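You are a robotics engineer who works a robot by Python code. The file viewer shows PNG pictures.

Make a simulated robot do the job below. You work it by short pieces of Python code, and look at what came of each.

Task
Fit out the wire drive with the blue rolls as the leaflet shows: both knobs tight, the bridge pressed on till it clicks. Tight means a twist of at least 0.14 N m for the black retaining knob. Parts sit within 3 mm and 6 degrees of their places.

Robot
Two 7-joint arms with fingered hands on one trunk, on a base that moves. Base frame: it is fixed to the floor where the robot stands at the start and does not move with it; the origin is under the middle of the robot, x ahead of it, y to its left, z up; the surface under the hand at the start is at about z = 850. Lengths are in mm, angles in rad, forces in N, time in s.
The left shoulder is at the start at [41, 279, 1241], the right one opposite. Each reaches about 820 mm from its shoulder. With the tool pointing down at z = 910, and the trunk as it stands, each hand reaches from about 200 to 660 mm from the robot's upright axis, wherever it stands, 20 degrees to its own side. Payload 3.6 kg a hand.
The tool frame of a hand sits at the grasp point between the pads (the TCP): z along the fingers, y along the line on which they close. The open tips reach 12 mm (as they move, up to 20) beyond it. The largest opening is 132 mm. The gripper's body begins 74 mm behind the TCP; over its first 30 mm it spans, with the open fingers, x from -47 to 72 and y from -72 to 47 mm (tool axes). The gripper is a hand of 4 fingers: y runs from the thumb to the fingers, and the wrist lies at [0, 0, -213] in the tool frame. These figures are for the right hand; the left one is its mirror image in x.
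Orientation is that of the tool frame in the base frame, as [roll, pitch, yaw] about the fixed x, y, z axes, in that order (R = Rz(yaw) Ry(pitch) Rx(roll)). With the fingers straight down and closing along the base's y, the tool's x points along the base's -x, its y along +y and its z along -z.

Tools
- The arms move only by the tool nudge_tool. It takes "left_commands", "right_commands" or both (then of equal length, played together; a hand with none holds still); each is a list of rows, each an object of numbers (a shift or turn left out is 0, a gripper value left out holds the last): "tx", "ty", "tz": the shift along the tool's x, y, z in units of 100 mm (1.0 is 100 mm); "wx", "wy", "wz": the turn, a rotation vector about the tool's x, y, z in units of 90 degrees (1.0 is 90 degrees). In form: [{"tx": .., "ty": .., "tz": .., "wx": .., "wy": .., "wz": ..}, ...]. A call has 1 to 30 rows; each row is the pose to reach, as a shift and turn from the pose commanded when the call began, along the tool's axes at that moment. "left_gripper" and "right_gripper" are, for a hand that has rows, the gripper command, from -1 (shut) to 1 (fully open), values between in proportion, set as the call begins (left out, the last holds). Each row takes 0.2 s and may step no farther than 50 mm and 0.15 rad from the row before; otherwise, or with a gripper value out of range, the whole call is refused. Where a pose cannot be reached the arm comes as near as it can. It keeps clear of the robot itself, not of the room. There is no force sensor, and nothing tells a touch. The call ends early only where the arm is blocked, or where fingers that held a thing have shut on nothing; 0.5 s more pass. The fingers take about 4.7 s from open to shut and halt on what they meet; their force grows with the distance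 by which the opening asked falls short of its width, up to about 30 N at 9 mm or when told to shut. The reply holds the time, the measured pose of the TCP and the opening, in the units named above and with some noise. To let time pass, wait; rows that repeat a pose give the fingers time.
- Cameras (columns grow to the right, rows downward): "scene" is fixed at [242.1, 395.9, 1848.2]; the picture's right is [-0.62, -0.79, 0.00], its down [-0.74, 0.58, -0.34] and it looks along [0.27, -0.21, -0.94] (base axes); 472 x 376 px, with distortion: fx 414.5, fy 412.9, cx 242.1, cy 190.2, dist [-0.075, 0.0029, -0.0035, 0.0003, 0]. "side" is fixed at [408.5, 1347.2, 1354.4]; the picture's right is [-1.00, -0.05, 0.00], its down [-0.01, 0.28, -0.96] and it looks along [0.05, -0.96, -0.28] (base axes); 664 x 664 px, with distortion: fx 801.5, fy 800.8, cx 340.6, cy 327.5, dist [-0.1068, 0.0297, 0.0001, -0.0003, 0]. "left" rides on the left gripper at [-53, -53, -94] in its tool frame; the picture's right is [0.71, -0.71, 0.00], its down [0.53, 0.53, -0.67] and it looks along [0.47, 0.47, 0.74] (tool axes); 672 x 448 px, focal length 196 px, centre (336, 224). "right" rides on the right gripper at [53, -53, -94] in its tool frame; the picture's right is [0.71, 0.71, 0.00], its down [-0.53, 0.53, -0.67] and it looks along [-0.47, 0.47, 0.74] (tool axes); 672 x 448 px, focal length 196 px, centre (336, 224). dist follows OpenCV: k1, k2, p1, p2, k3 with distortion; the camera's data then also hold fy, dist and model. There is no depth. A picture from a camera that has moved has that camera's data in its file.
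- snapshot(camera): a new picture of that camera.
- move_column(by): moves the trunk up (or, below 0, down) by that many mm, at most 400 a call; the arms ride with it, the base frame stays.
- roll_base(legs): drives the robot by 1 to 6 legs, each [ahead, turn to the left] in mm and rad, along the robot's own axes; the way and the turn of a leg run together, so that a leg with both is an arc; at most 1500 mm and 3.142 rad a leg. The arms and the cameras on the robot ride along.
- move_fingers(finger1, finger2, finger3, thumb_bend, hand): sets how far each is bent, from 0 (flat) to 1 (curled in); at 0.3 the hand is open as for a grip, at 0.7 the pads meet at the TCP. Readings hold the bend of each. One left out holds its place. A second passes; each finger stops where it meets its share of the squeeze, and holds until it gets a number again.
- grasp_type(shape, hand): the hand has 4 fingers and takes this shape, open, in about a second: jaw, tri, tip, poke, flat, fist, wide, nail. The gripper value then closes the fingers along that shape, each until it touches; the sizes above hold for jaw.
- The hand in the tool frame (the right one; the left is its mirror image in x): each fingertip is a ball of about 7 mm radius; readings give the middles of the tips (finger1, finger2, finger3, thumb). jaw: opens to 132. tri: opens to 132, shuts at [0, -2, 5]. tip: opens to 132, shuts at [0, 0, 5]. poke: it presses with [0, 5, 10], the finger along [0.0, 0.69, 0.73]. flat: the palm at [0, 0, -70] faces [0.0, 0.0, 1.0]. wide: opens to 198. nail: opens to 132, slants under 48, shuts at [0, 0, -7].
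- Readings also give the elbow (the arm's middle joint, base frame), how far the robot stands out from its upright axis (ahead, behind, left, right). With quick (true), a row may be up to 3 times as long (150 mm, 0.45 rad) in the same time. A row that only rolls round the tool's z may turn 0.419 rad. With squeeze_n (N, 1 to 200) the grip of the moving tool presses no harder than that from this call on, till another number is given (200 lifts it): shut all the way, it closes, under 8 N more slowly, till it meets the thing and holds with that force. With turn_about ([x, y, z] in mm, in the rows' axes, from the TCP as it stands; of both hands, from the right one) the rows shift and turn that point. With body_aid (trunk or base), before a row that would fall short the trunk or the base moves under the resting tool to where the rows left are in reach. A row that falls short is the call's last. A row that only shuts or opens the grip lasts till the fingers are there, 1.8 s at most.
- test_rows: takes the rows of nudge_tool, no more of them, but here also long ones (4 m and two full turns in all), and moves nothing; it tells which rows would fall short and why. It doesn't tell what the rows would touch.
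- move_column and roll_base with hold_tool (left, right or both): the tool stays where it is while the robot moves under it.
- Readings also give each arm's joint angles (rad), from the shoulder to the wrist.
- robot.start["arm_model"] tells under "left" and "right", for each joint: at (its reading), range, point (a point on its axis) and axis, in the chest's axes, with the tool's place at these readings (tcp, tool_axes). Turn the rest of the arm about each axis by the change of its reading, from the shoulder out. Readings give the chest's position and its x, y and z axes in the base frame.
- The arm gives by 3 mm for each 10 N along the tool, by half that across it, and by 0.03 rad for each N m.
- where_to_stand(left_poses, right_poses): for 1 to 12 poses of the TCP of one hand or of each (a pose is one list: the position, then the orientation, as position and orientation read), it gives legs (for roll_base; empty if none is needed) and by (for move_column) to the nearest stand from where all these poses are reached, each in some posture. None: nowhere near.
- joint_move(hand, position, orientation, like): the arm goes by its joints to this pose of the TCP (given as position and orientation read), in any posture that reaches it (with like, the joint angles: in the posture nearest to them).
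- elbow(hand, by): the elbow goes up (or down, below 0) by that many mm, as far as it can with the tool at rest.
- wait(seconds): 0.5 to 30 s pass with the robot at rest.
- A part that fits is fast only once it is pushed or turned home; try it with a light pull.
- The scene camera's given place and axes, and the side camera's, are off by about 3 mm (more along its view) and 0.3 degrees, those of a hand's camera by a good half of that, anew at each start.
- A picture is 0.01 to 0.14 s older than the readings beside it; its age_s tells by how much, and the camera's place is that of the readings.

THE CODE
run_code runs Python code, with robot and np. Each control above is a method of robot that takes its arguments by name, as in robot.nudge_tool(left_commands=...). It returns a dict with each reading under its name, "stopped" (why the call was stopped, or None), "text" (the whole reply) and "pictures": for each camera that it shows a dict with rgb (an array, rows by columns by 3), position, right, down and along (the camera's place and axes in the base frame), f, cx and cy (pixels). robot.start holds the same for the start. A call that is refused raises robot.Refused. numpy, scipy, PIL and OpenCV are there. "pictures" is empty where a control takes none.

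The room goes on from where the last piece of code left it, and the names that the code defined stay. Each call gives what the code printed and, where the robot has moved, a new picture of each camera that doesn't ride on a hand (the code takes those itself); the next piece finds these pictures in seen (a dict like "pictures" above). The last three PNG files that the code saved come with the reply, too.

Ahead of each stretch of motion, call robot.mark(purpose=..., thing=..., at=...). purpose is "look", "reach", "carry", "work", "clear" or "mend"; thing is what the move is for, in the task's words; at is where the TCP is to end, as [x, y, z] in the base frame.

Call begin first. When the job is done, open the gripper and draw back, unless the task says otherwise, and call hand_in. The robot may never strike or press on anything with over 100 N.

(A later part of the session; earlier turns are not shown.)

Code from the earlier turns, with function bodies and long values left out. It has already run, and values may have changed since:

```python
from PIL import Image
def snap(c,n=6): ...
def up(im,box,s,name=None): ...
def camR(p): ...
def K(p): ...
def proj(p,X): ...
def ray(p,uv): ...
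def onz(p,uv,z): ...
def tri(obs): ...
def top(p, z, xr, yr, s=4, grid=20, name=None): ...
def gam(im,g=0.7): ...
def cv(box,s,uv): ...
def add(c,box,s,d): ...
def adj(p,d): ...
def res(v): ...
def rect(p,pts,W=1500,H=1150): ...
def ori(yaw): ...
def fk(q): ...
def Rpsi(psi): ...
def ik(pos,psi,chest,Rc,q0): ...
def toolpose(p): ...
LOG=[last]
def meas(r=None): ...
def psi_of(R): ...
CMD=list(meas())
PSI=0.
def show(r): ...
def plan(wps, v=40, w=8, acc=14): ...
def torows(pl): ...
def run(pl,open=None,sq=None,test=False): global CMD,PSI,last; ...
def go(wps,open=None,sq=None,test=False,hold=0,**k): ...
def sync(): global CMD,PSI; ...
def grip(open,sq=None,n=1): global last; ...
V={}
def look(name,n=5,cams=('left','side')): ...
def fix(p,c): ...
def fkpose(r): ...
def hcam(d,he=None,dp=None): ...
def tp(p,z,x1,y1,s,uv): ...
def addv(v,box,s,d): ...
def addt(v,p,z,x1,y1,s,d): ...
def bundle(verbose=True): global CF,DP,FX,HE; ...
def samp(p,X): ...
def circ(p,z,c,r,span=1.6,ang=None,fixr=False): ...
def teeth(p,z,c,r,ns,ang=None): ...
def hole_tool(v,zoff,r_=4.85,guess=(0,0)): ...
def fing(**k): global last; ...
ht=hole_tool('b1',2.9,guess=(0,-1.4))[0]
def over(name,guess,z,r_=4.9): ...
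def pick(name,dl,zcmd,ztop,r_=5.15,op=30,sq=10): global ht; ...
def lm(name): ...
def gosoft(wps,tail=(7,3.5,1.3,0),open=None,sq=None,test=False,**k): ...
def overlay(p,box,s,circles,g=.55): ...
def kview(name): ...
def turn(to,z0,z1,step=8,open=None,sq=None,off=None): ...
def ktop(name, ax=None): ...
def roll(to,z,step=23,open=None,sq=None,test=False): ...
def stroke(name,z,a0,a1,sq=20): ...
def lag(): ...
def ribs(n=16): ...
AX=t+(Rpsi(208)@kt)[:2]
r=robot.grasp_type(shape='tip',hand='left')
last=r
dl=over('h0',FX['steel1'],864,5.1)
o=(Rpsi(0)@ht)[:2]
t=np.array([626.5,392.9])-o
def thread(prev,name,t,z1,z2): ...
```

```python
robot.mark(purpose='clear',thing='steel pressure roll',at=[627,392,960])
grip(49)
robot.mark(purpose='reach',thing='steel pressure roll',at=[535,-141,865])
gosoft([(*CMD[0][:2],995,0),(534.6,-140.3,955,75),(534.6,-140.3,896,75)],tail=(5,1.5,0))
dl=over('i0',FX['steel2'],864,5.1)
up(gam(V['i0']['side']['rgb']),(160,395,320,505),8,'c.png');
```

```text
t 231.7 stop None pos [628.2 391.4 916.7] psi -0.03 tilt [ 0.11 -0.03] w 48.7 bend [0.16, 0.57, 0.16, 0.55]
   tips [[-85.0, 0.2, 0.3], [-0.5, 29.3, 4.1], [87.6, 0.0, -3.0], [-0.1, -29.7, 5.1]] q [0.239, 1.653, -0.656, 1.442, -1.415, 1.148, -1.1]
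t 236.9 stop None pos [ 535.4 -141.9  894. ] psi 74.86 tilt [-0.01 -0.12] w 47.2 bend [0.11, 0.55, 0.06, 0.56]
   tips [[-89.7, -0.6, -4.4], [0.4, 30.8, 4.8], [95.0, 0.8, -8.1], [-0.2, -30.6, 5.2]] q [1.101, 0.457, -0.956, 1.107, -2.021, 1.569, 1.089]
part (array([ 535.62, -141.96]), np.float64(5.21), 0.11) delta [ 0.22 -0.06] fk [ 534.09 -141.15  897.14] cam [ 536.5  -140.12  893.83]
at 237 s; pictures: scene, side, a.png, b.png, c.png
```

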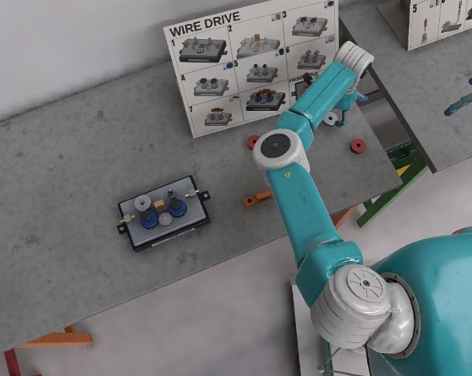

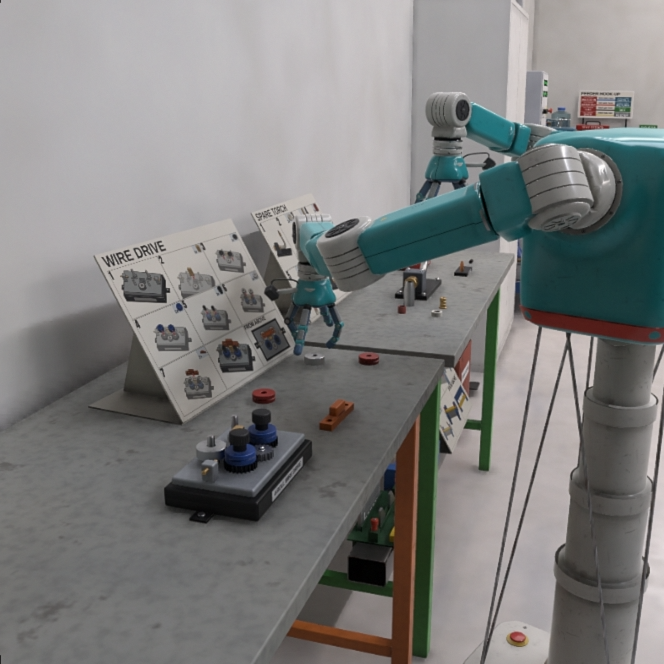

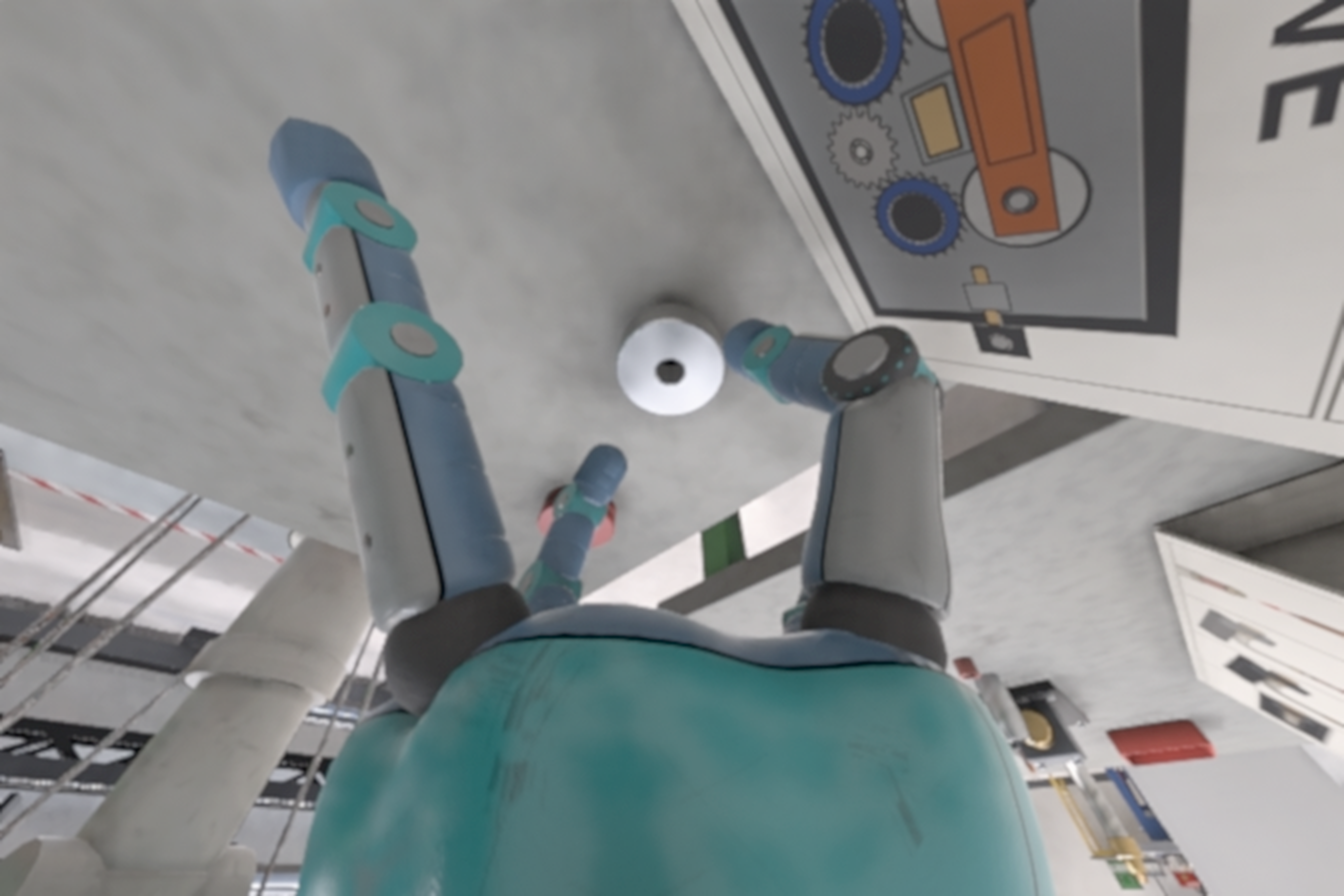

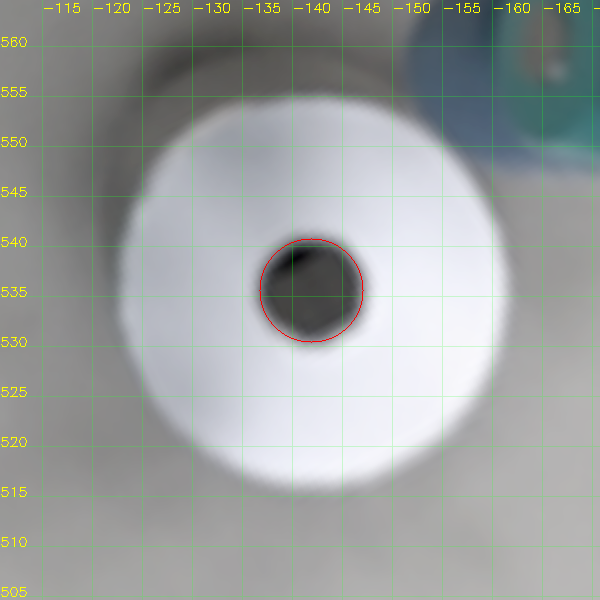

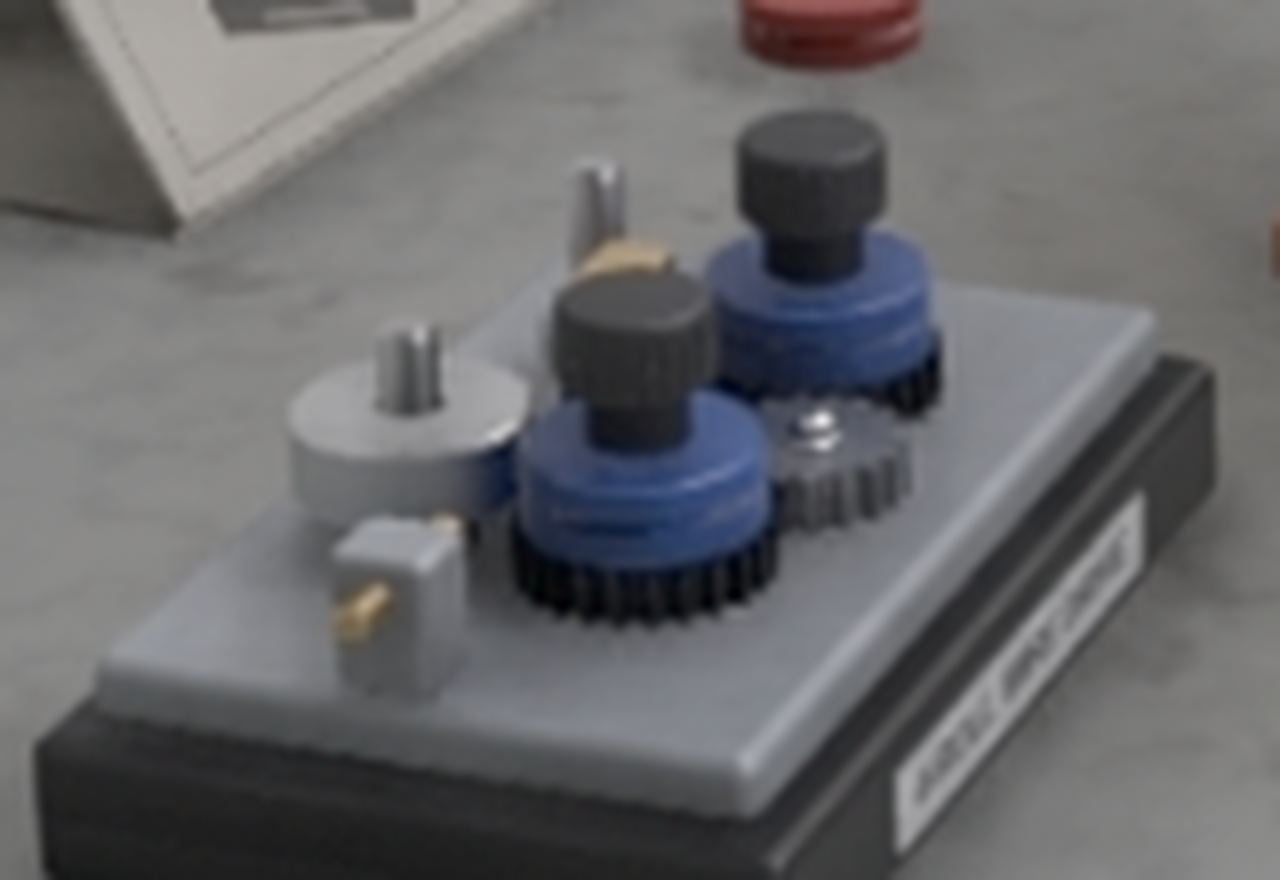

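```python
pick('i1',dl*.6,866.7,864,5.2,sq=12)
robot.mark(purpose='carry',thing='steel pressure roll',at=[609,322,914])
o=(Rpsi(-30)@ht)[:2]; t=np.array([608.3,323.2])-o; print(t)
gosoft([(*CMD[0][:2],965,75),(*t,990,-30),(*t,949,-30)],v=38)
c=lm('i2')
print('shR',circ(c,899,(608.5,322.5),11,span=1.5,ang=np.arange(-135,-15,4),fixr=True),'BLtop',circ(c,928,(626.8,392.2),3.9,span=1.5),'rim',hole_tool('i2',ht[2],19.9,guess=(meas()[1]@ht)[:2]))
```

```text
t 237.9 stop None pos [ 535.9 -143.   866.2] psi 74.86 tilt [-0.01 -0.12] w 47.2 bend [0.11, 0.55, 0.06, 0.56]
   tips [[-89.7, -0.6, -4.4], [0.4, 30.8, 4.8], [95.0, 0.8, -8.1], [-0.2, -30.6, 5.2]] q [1.077, 0.426, -0.979, 1.049, -2.042, 1.51, 1.066]
t 239.2 stop None pos [ 536.  -142.7  865.8] psi 74.92 tilt [-0.05 -0.05] w 35.0 bend [0.16, 0.59, 0.18, 0.6]
   tips [[-87.4, 0.5, -1.9], [0.7, 25.8, 5.0], [83.6, 0.3, 1.2], [0.8, -22.0, 5.0]] q [1.075, 0.426, -0.979, 1.047, -2.042, 1.51, 1.066]
in hand (array([-1.07,  0.22,  1.8 ]), (np.float64(5.3), 0.08)) fk [ 533.81 -141.46  868.26]
[607.27 323.55]
t 244.9 stop None pos [607.6 322.3 948.1] psi -29.89 tilt [-0.03  0.19] w 34.6 bend [0.27, 0.59, 0.2, 0.6]
   tips [[-75.4, -0.5, 4.2], [0.8, 23.6, 5.0], [80.6, -0.3, 2.2], [0.8, -22.0, 5.0]] q [0.37, 1.689, -0.691, 1.669, -1.471, 1.218, -1.367]
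hole [608.63 322.01 932.3 ] now (array([-1.27, -0.1 ,  1.8 ]), (np.float64(4.97), 0.08)) fk [606.08 322.66 950.65] cam [607.54 322.38 947.49]
shR (array([608.15, 322.58]), np.float64(10.95), 0.11) shL (array([626.21, 391.06]), np.float64(10.37), 1.13)
side crop origin [189 366]
shR (array([608.2 , 322.24]), np.float64(11.0), 0.07) BLtop (array([625.58, 391.65]), np.float64(3.91), 0.45) rim (array([-1.2 ,  0.07,  1.8 ]), (np.float64(19.99), 0.08))
at 245 s; pictures: scene, side, a.png, b.png, c.png
```

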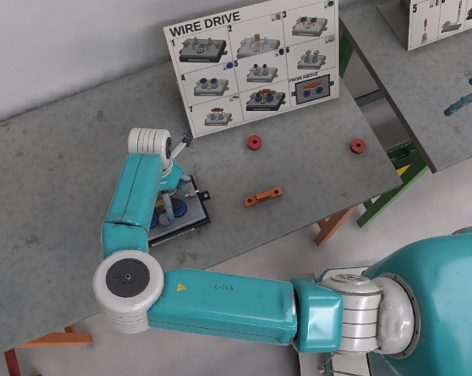

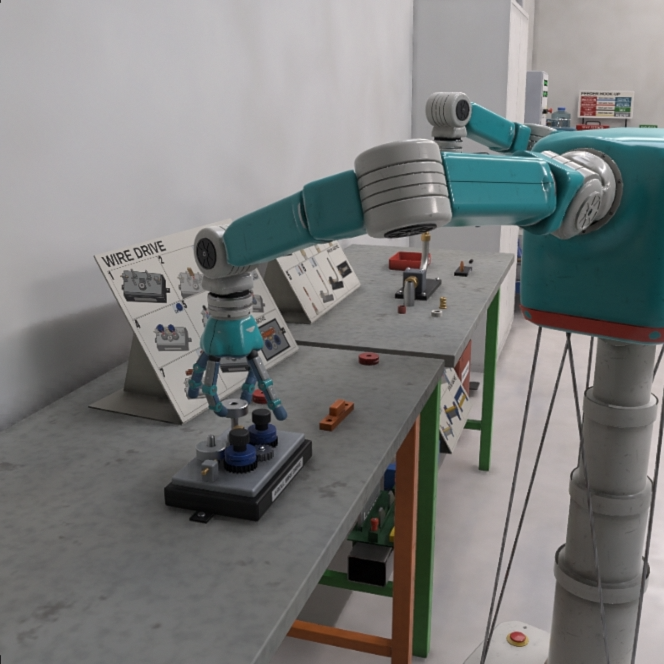

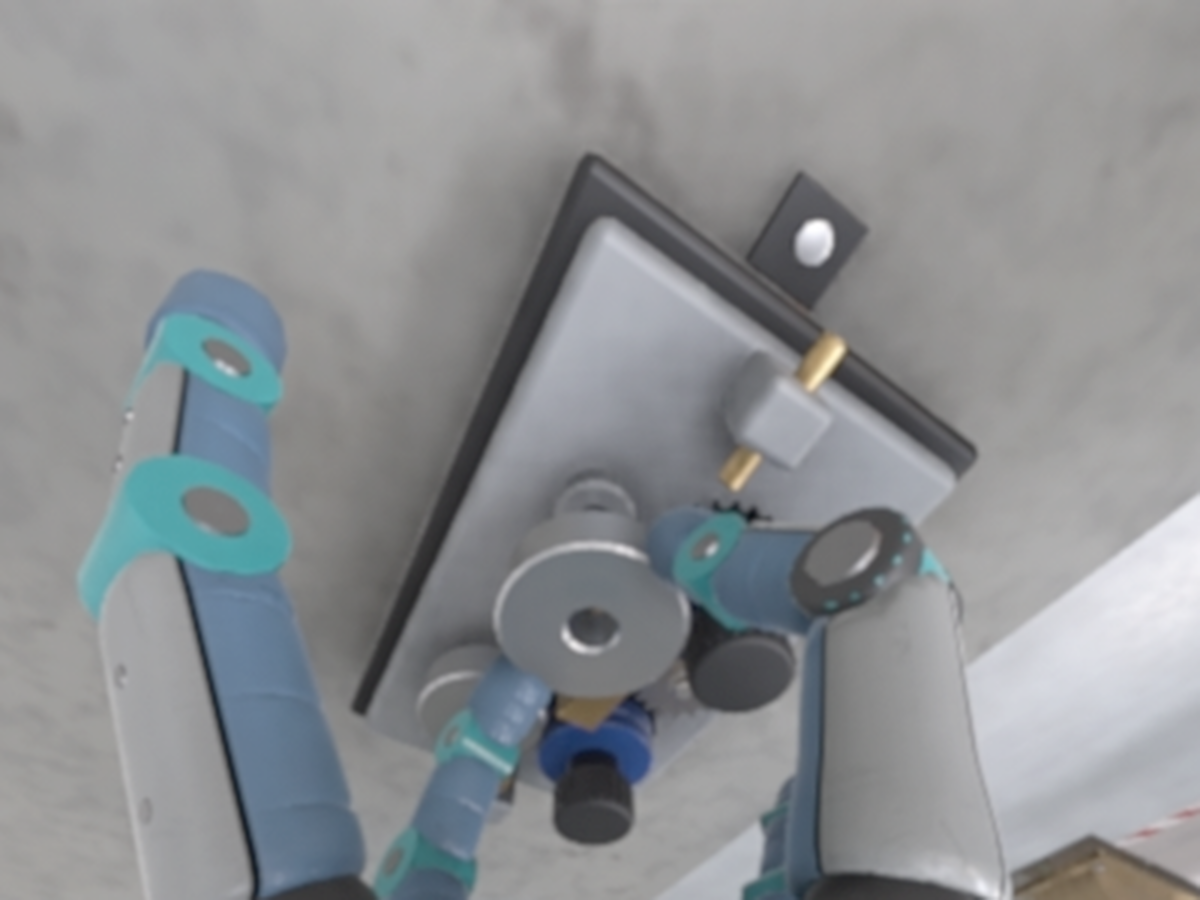

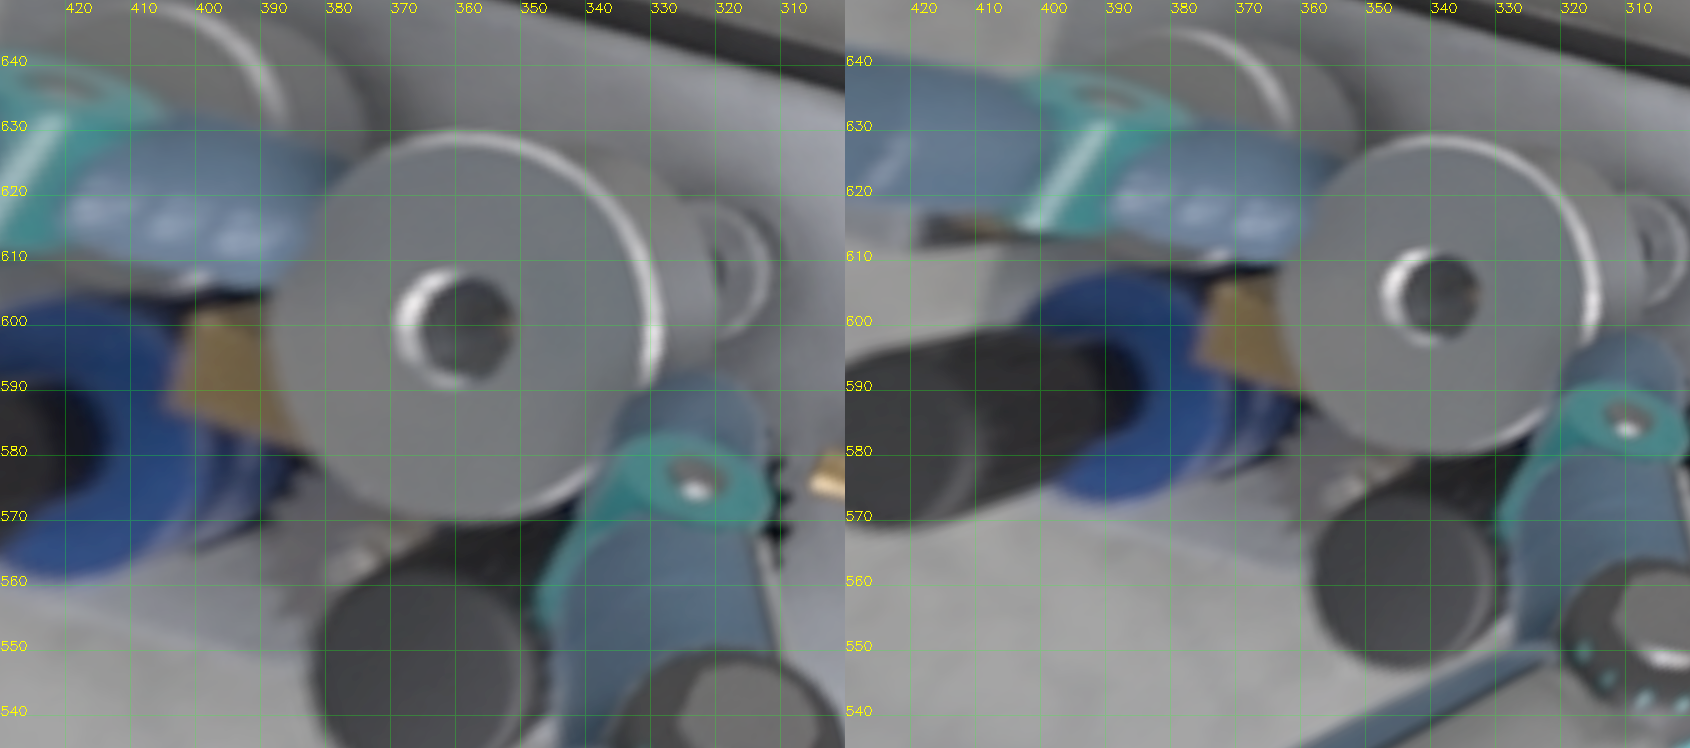

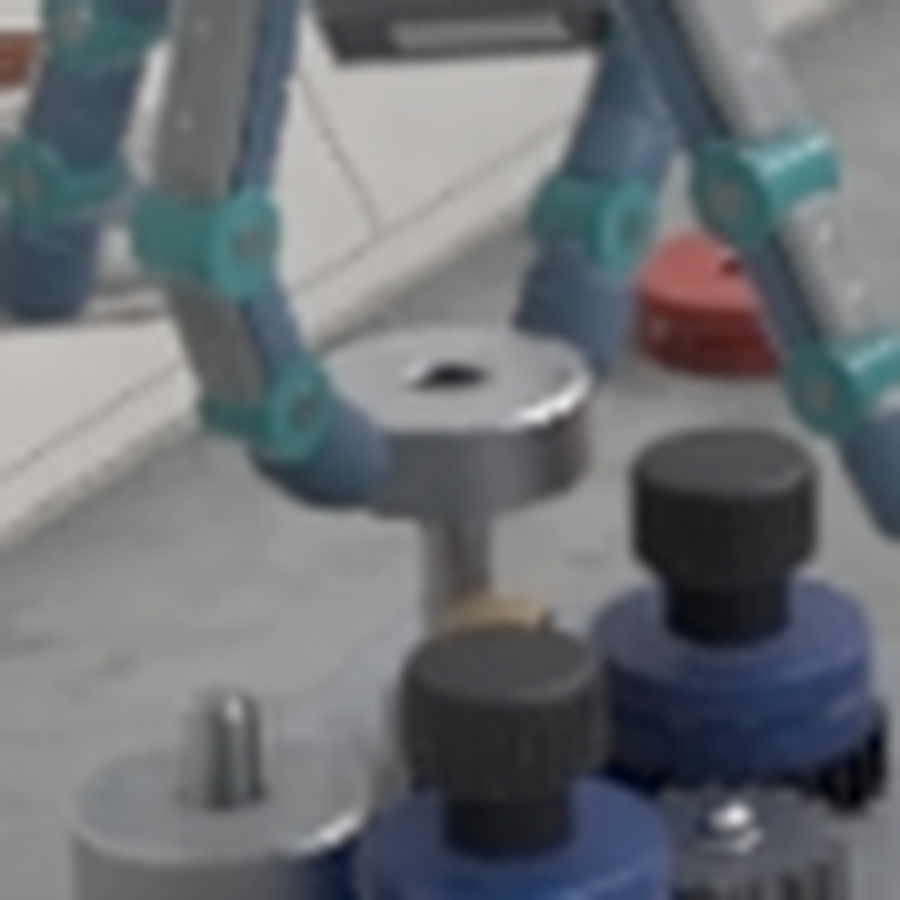

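```python
thread('i2','i3',CMD[0][:2]+[-.3,.3],938.5,915.2)
```

```text
t 245.8 stop None pos [607.9 322.4 936.1] psi -29.89 tilt [-0.08  0.09] w 34.6 bend [0.27, 0.6, 0.2, 0.6]
   tips [[-75.4, -0.5, 4.2], [0.8, 23.6, 5.0], [80.6, -0.3, 2.2], [0.8, -22.0, 5.0]] q [0.365, 1.665, -0.7, 1.653, -1.489, 1.206, -1.37]
short -0.6116628277520704 shift in hand [ 0.21 -0.12  0.  ]
t 247.0 stop None pos [608.5 322.8 914.8] psi -29.89 tilt [-0.03  0.19] w 34.6 bend [0.27, 0.6, 0.2, 0.6]
   tips [[-75.4, -0.5, 4.2], [0.8, 23.6, 5.0], [80.6, -0.3, 2.2], [0.8, -22.0, 5.0]] q [0.354, 1.625, -0.717, 1.637, -1.531, 1.18, -1.36]
short 1.838781565045224
at 247 s; pictures: scene, side, b.png, a.png, c.png
```

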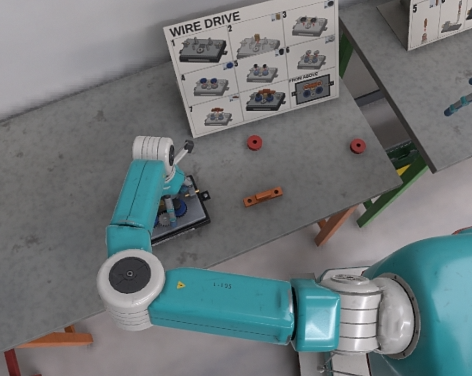

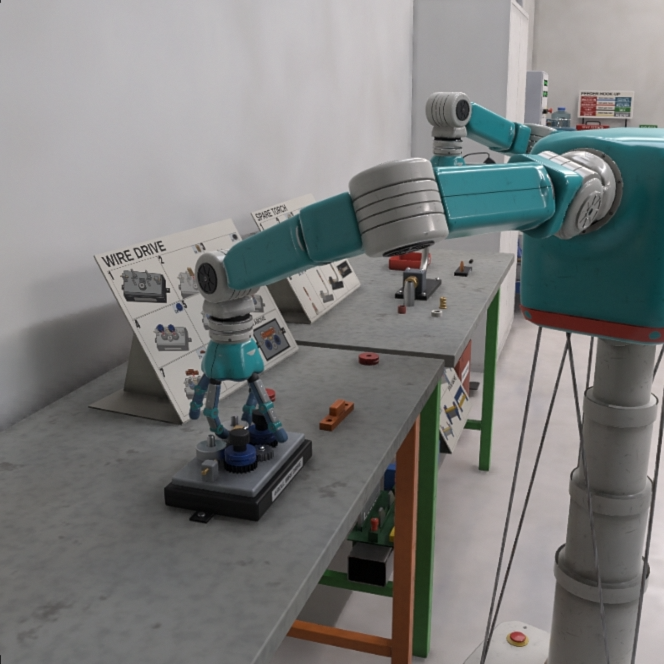

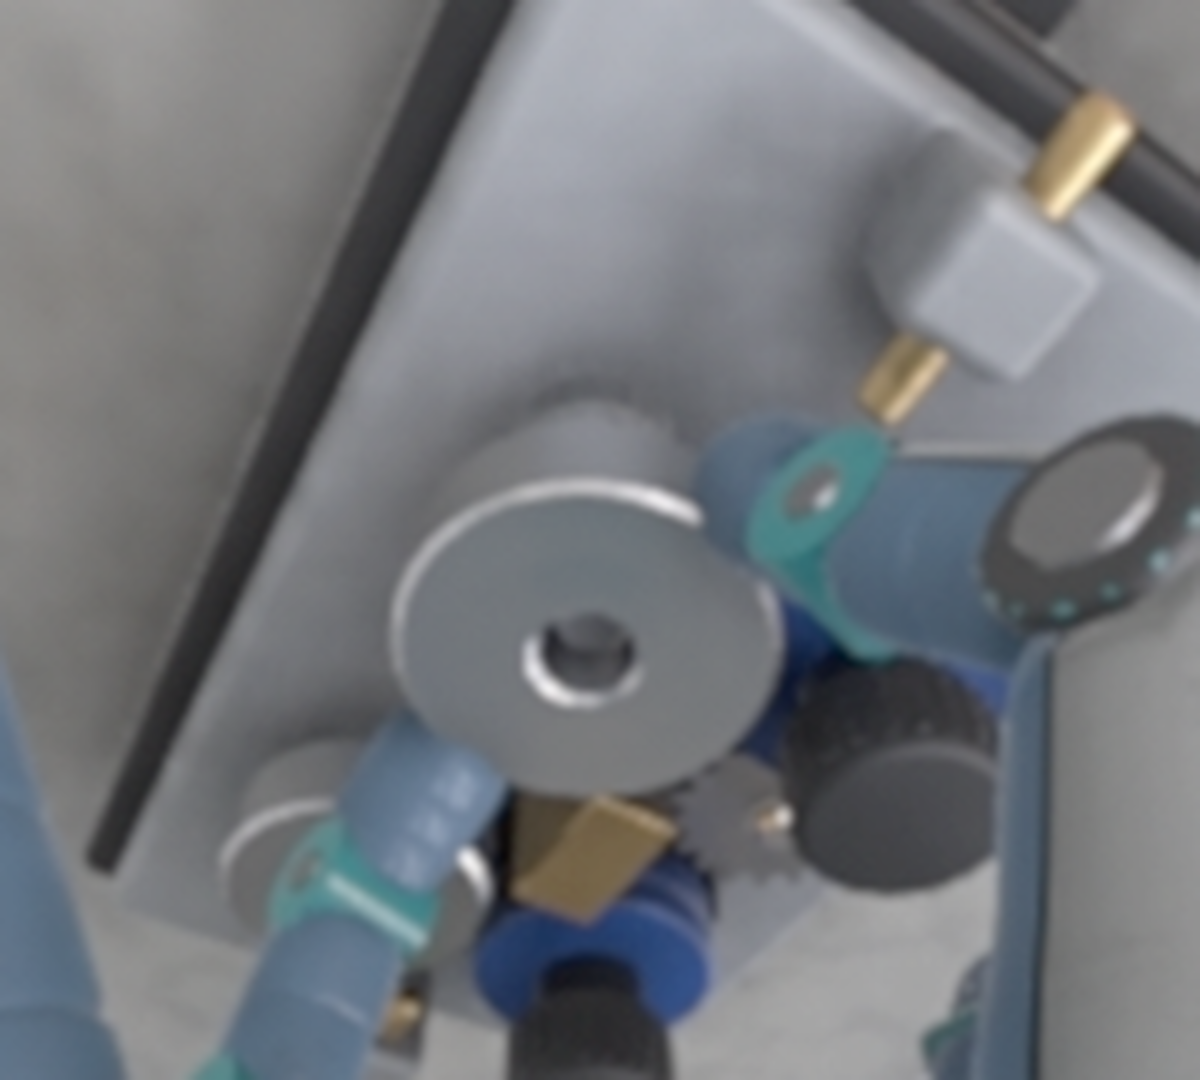

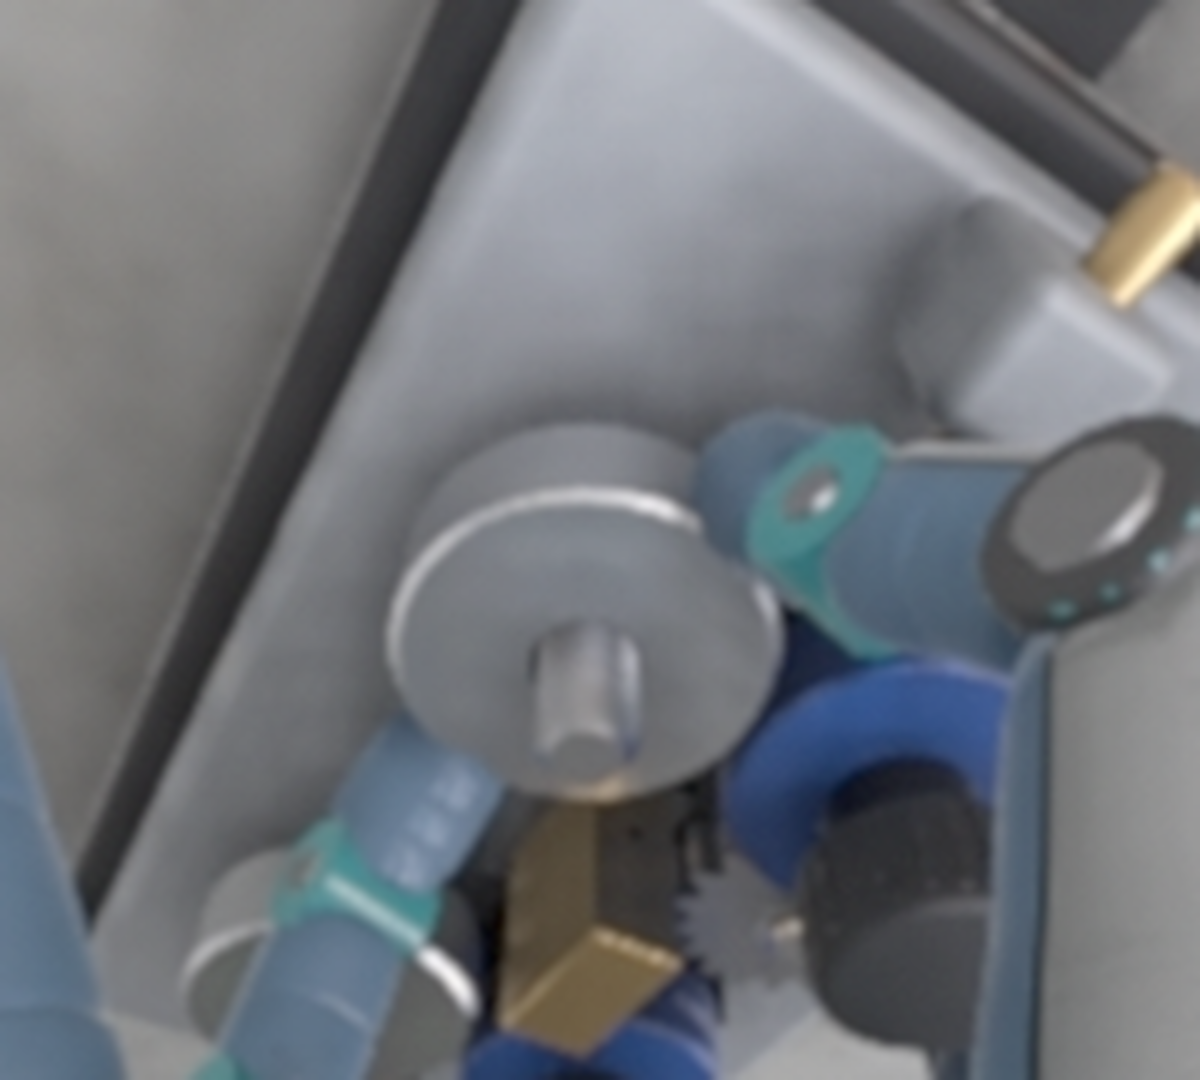

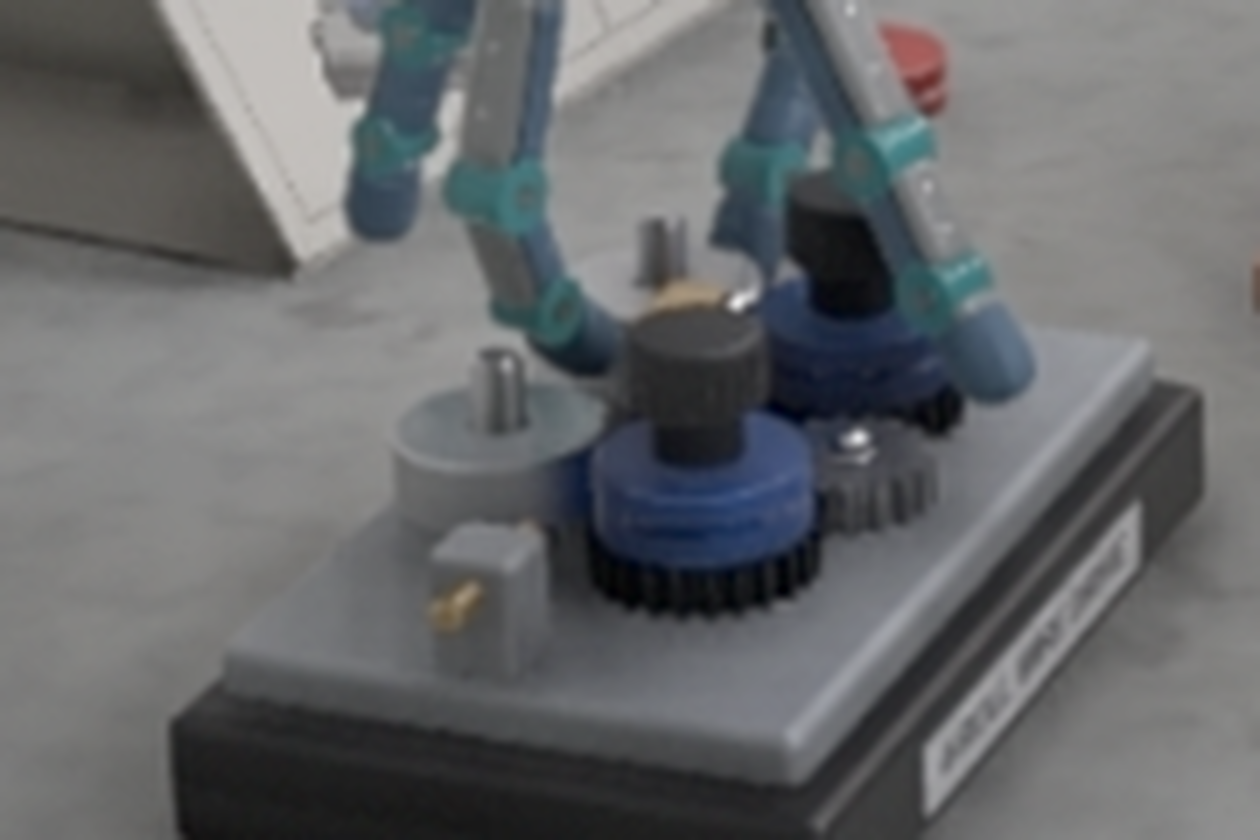

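```python
robot.mark(purpose='clear',thing='steel pressure roll',at=[607,323,968])
grip(48)
go([(*CMD[0][:2],968,-30)])
robot.mark(purpose='reach',thing='bridge',at=[474,144,876])
r=robot.grasp_type(shape='jaw',hand='left'); last=r; LOG.append(r); show(r)
look('j')
gosoft([(473.6,144.6,968,71.3),(473.6,144.6,908,71.3)],tail=(5,1.5,0),open=54,v=25)
d=look('j0'); c=hcam(d); p,R=meas()
a=circ(c,862,FX['hL'],5.3,span=2.2); b=circ(c,862,FX['hR'],5.3,span=2.2); print(a,b,fkpose(last)[0],toolpose(d['left'])[0])
up(gam(d['left']['rgb']),(136,0,536,300),3,'a.png')
Image.fromarray(gam(np.vstack([top(c,z,(440,510),(80,210),8,10) for z in(862,876)]))).save('b.png')
up(gam(d['side']['rgb']),(160,375,380,505),7,'c.png');
```

```text
t 248.5 stop None pos [608.2 322.1 912.7] psi -29.89 tilt [-0.03  0.19] w 48.1 bend [0.07, 0.55, 0.08, 0.55]
   tips [[-95.1, 0.2, -9.5], [-0.3, 30.5, 4.6], [92.9, -0.5, -6.0], [0.2, -30.1, 5.7]] q [0.354, 1.62, -0.719, 1.632, -1.531, 1.178, -1.361]
t 249.8 stop None pos [608.2 323.2 968.4] psi -29.89 tilt [0.02 0.16] w 48.1 bend [0.06, 0.55, 0.09, 0.55]
   tips [[-95.0, -0.2, -7.6], [-0.3, 30.5, 4.6], [91.8, 1.1, -5.8], [0.1, -31.9, 5.3]] q [0.379, 1.728, -0.67, 1.679, -1.436, 1.244, -1.375]
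t 250.7 stop None pos [608.  323.3 968. ] psi -29.89 tilt [-0.03  0.19] w 126.9 bend [0.29, 0.3, 0.31, 0.32]
   tips [[-74.0, -0.3, 5.6], [0.3, 72.9, 6.7], [70.2, -0.2, 7.2], [0.4, -72.4, 4.8]] q [0.377, 1.726, -0.67, 1.679, -1.436, 1.244, -1.377]
t 255.2 stop None pos [473.2 142.2 906.7] psi 70.97 tilt [-0.07  0.27] w 53.9 bend [0.54, 0.54, 0.53, 0.54]
   tips [[-32.9, 0.5, 4.4], [0.5, 32.6, 5.5], [33.7, 0.8, 4.9], [-0.3, -33.8, 5.1]] q [0.538, 1.311, -0.784, 2.147, -1.878, 1.457, 1.168]
(array([485.45, 176.49]), np.float64(5.07), 0.1) (array([462.5 , 108.61]), np.float64(4.79), 0.1) [472.27 143.22 909.26] [473.53 143.76 905.63]
at 255 s; pictures: scene, side, a.png, b.png, c.png
```

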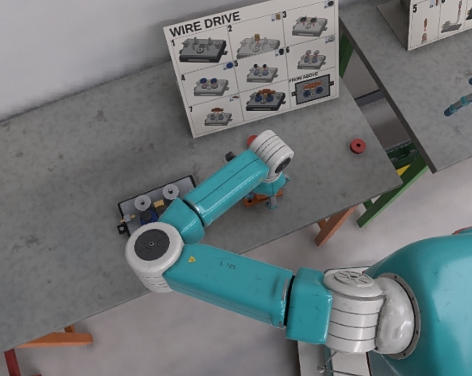

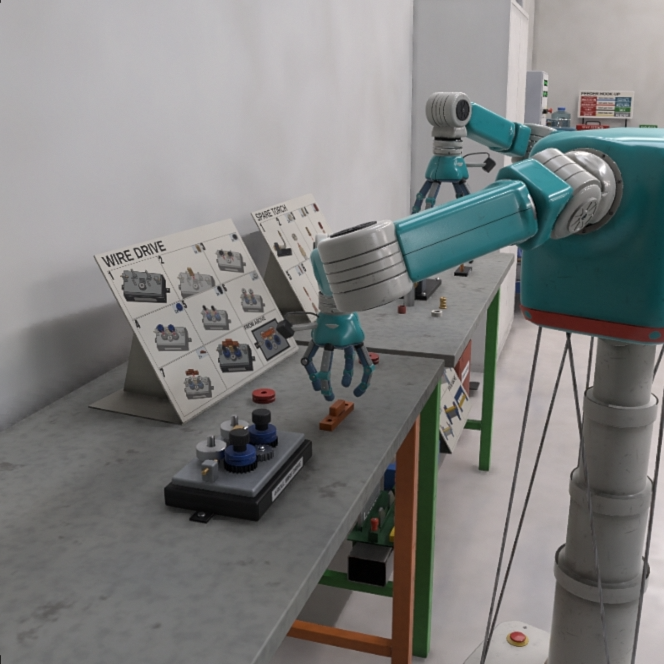

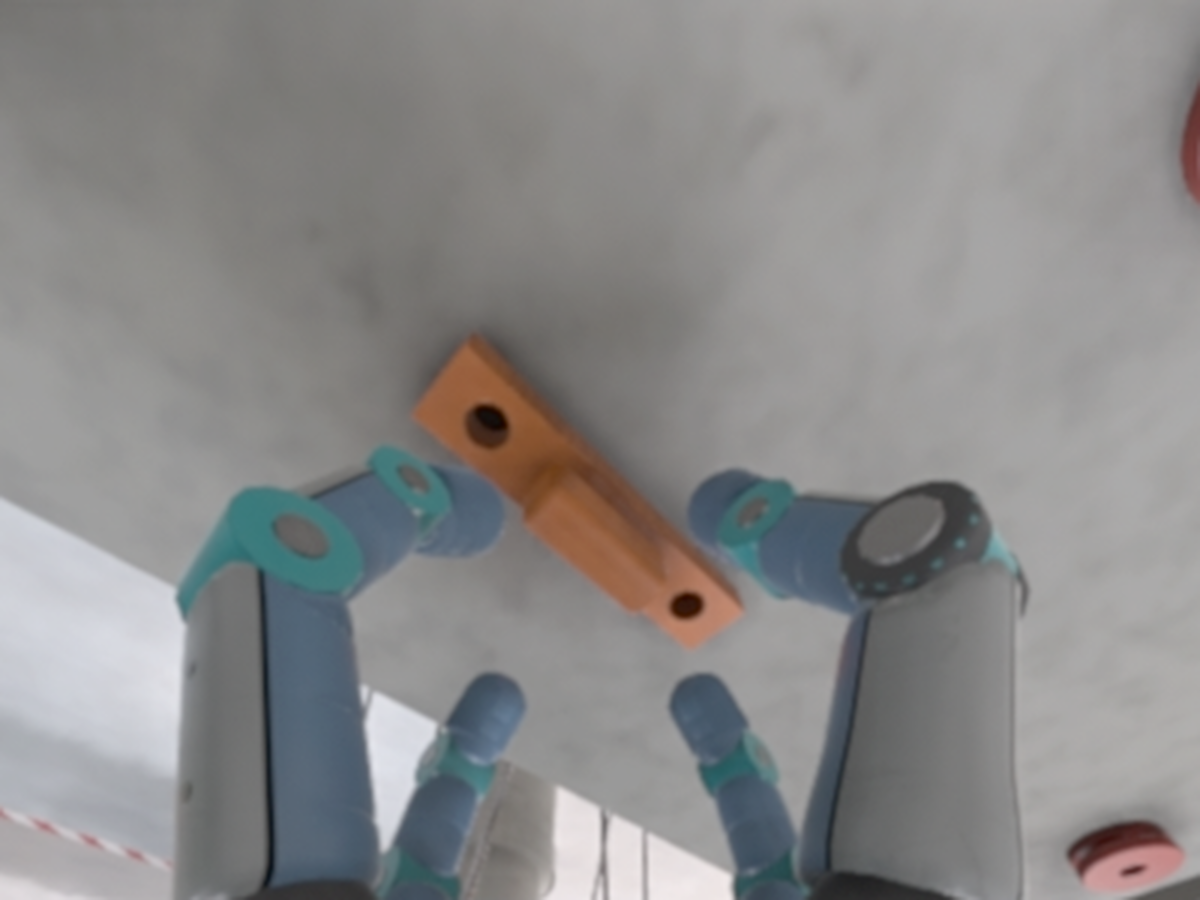

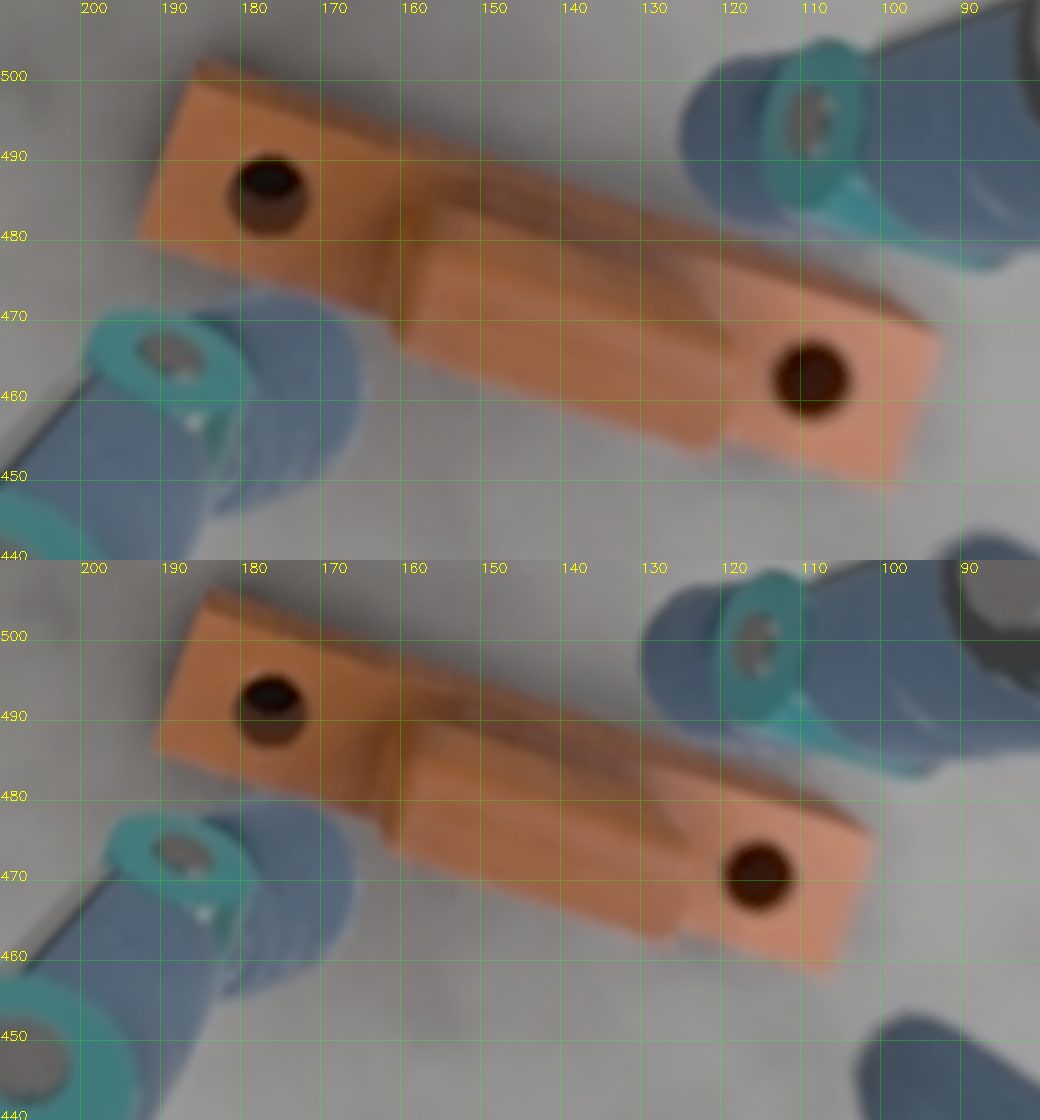

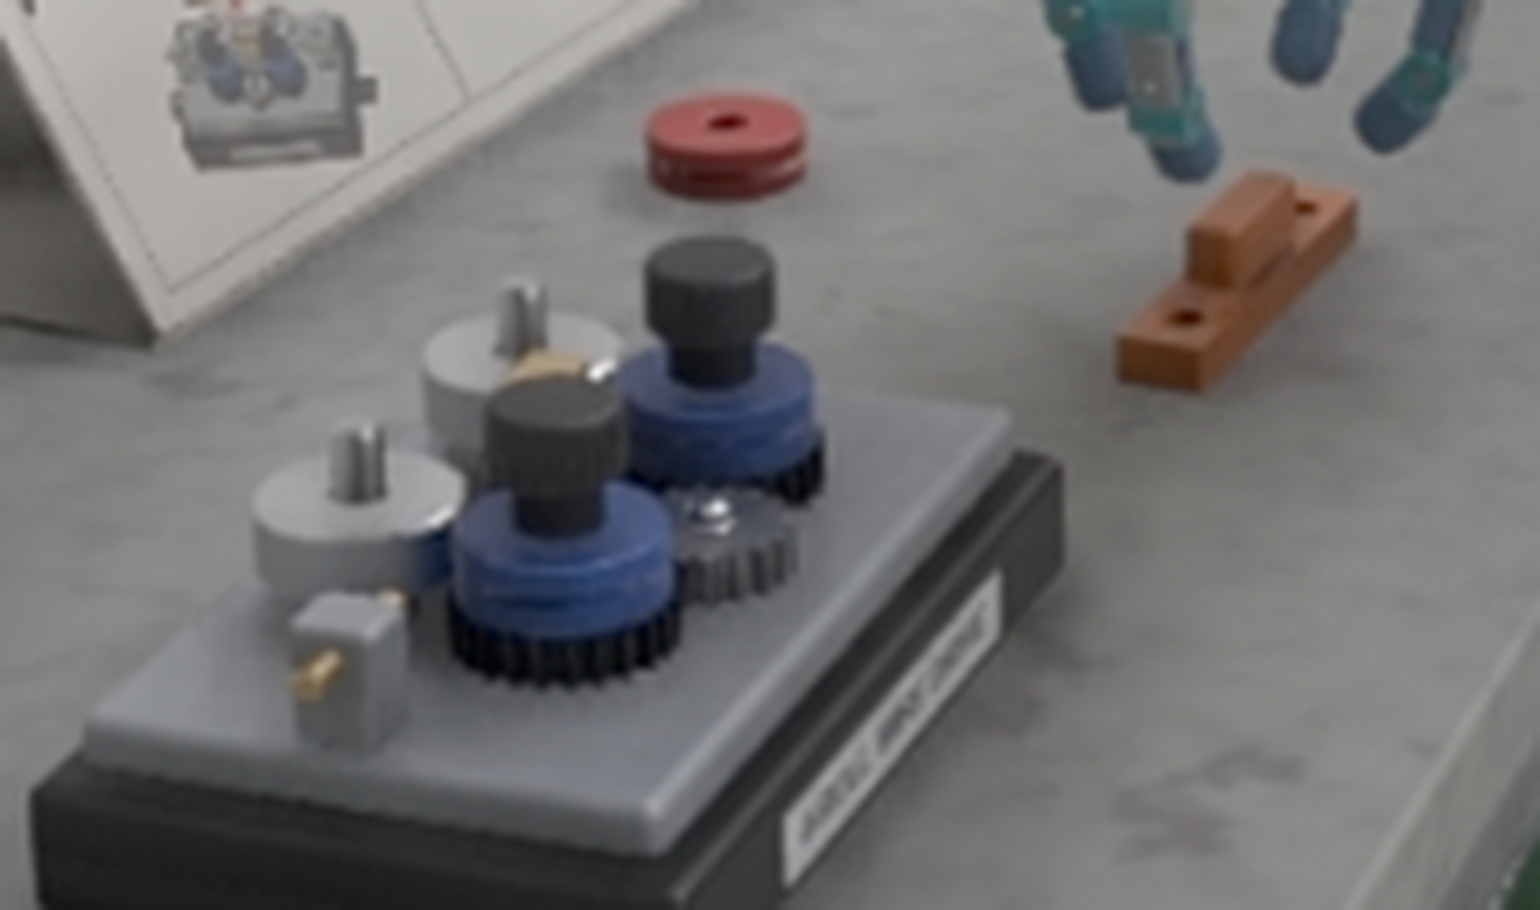

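```python
go([(*(CMD[0][:2]+[.5,.1]),876.6,71.4)])
grip(0,sq=25)
d=look('j1'); c=hcam(d); p,R=meas(); print(fkpose(last)[0],toolpose(d['left'])[0])
up(gam(d['left']['rgb']),(216,100,456,290),5,'a.png')
Image.fromarray(gam(top(c,862,(440,510),(80,210),10,10))).save('b.png')
up(gam(d['side']['rgb']),(300,375,380,445),12,'c.png');
```

```text
t 256.2 stop None pos [473.5 142.6 874.7] psi 71.37 tilt [-0.07  0.26] w 53.9 bend [0.54, 0.54, 0.53, 0.54]
   tips [[-32.9, 0.5, 4.4], [0.5, 32.6, 5.5], [33.7, 0.8, 4.9], [-0.3, -33.8, 5.1]] q [0.499, 1.265, -0.82, 2.096, -1.951, 1.414, 1.157]
t 258.5 stop None pos [473.7 142.6 874.8] psi 71.48 tilt [-0.07  0.26] w 20.1 bend [0.61, 0.68, 0.6, 0.67]
   tips [[-23.2, 0.2, 3.8], [-0.1, 11.0, 4.0], [23.5, -0.1, 4.2], [0.6, -9.7, 4.3]] q [0.501, 1.265, -0.82, 2.096, -1.951, 1.414, 1.157]
[473.7  143.3  878.13] [474.47 145.05 874.1 ]
at 259 s; pictures: scene, side, a.png, b.png, c.png
```

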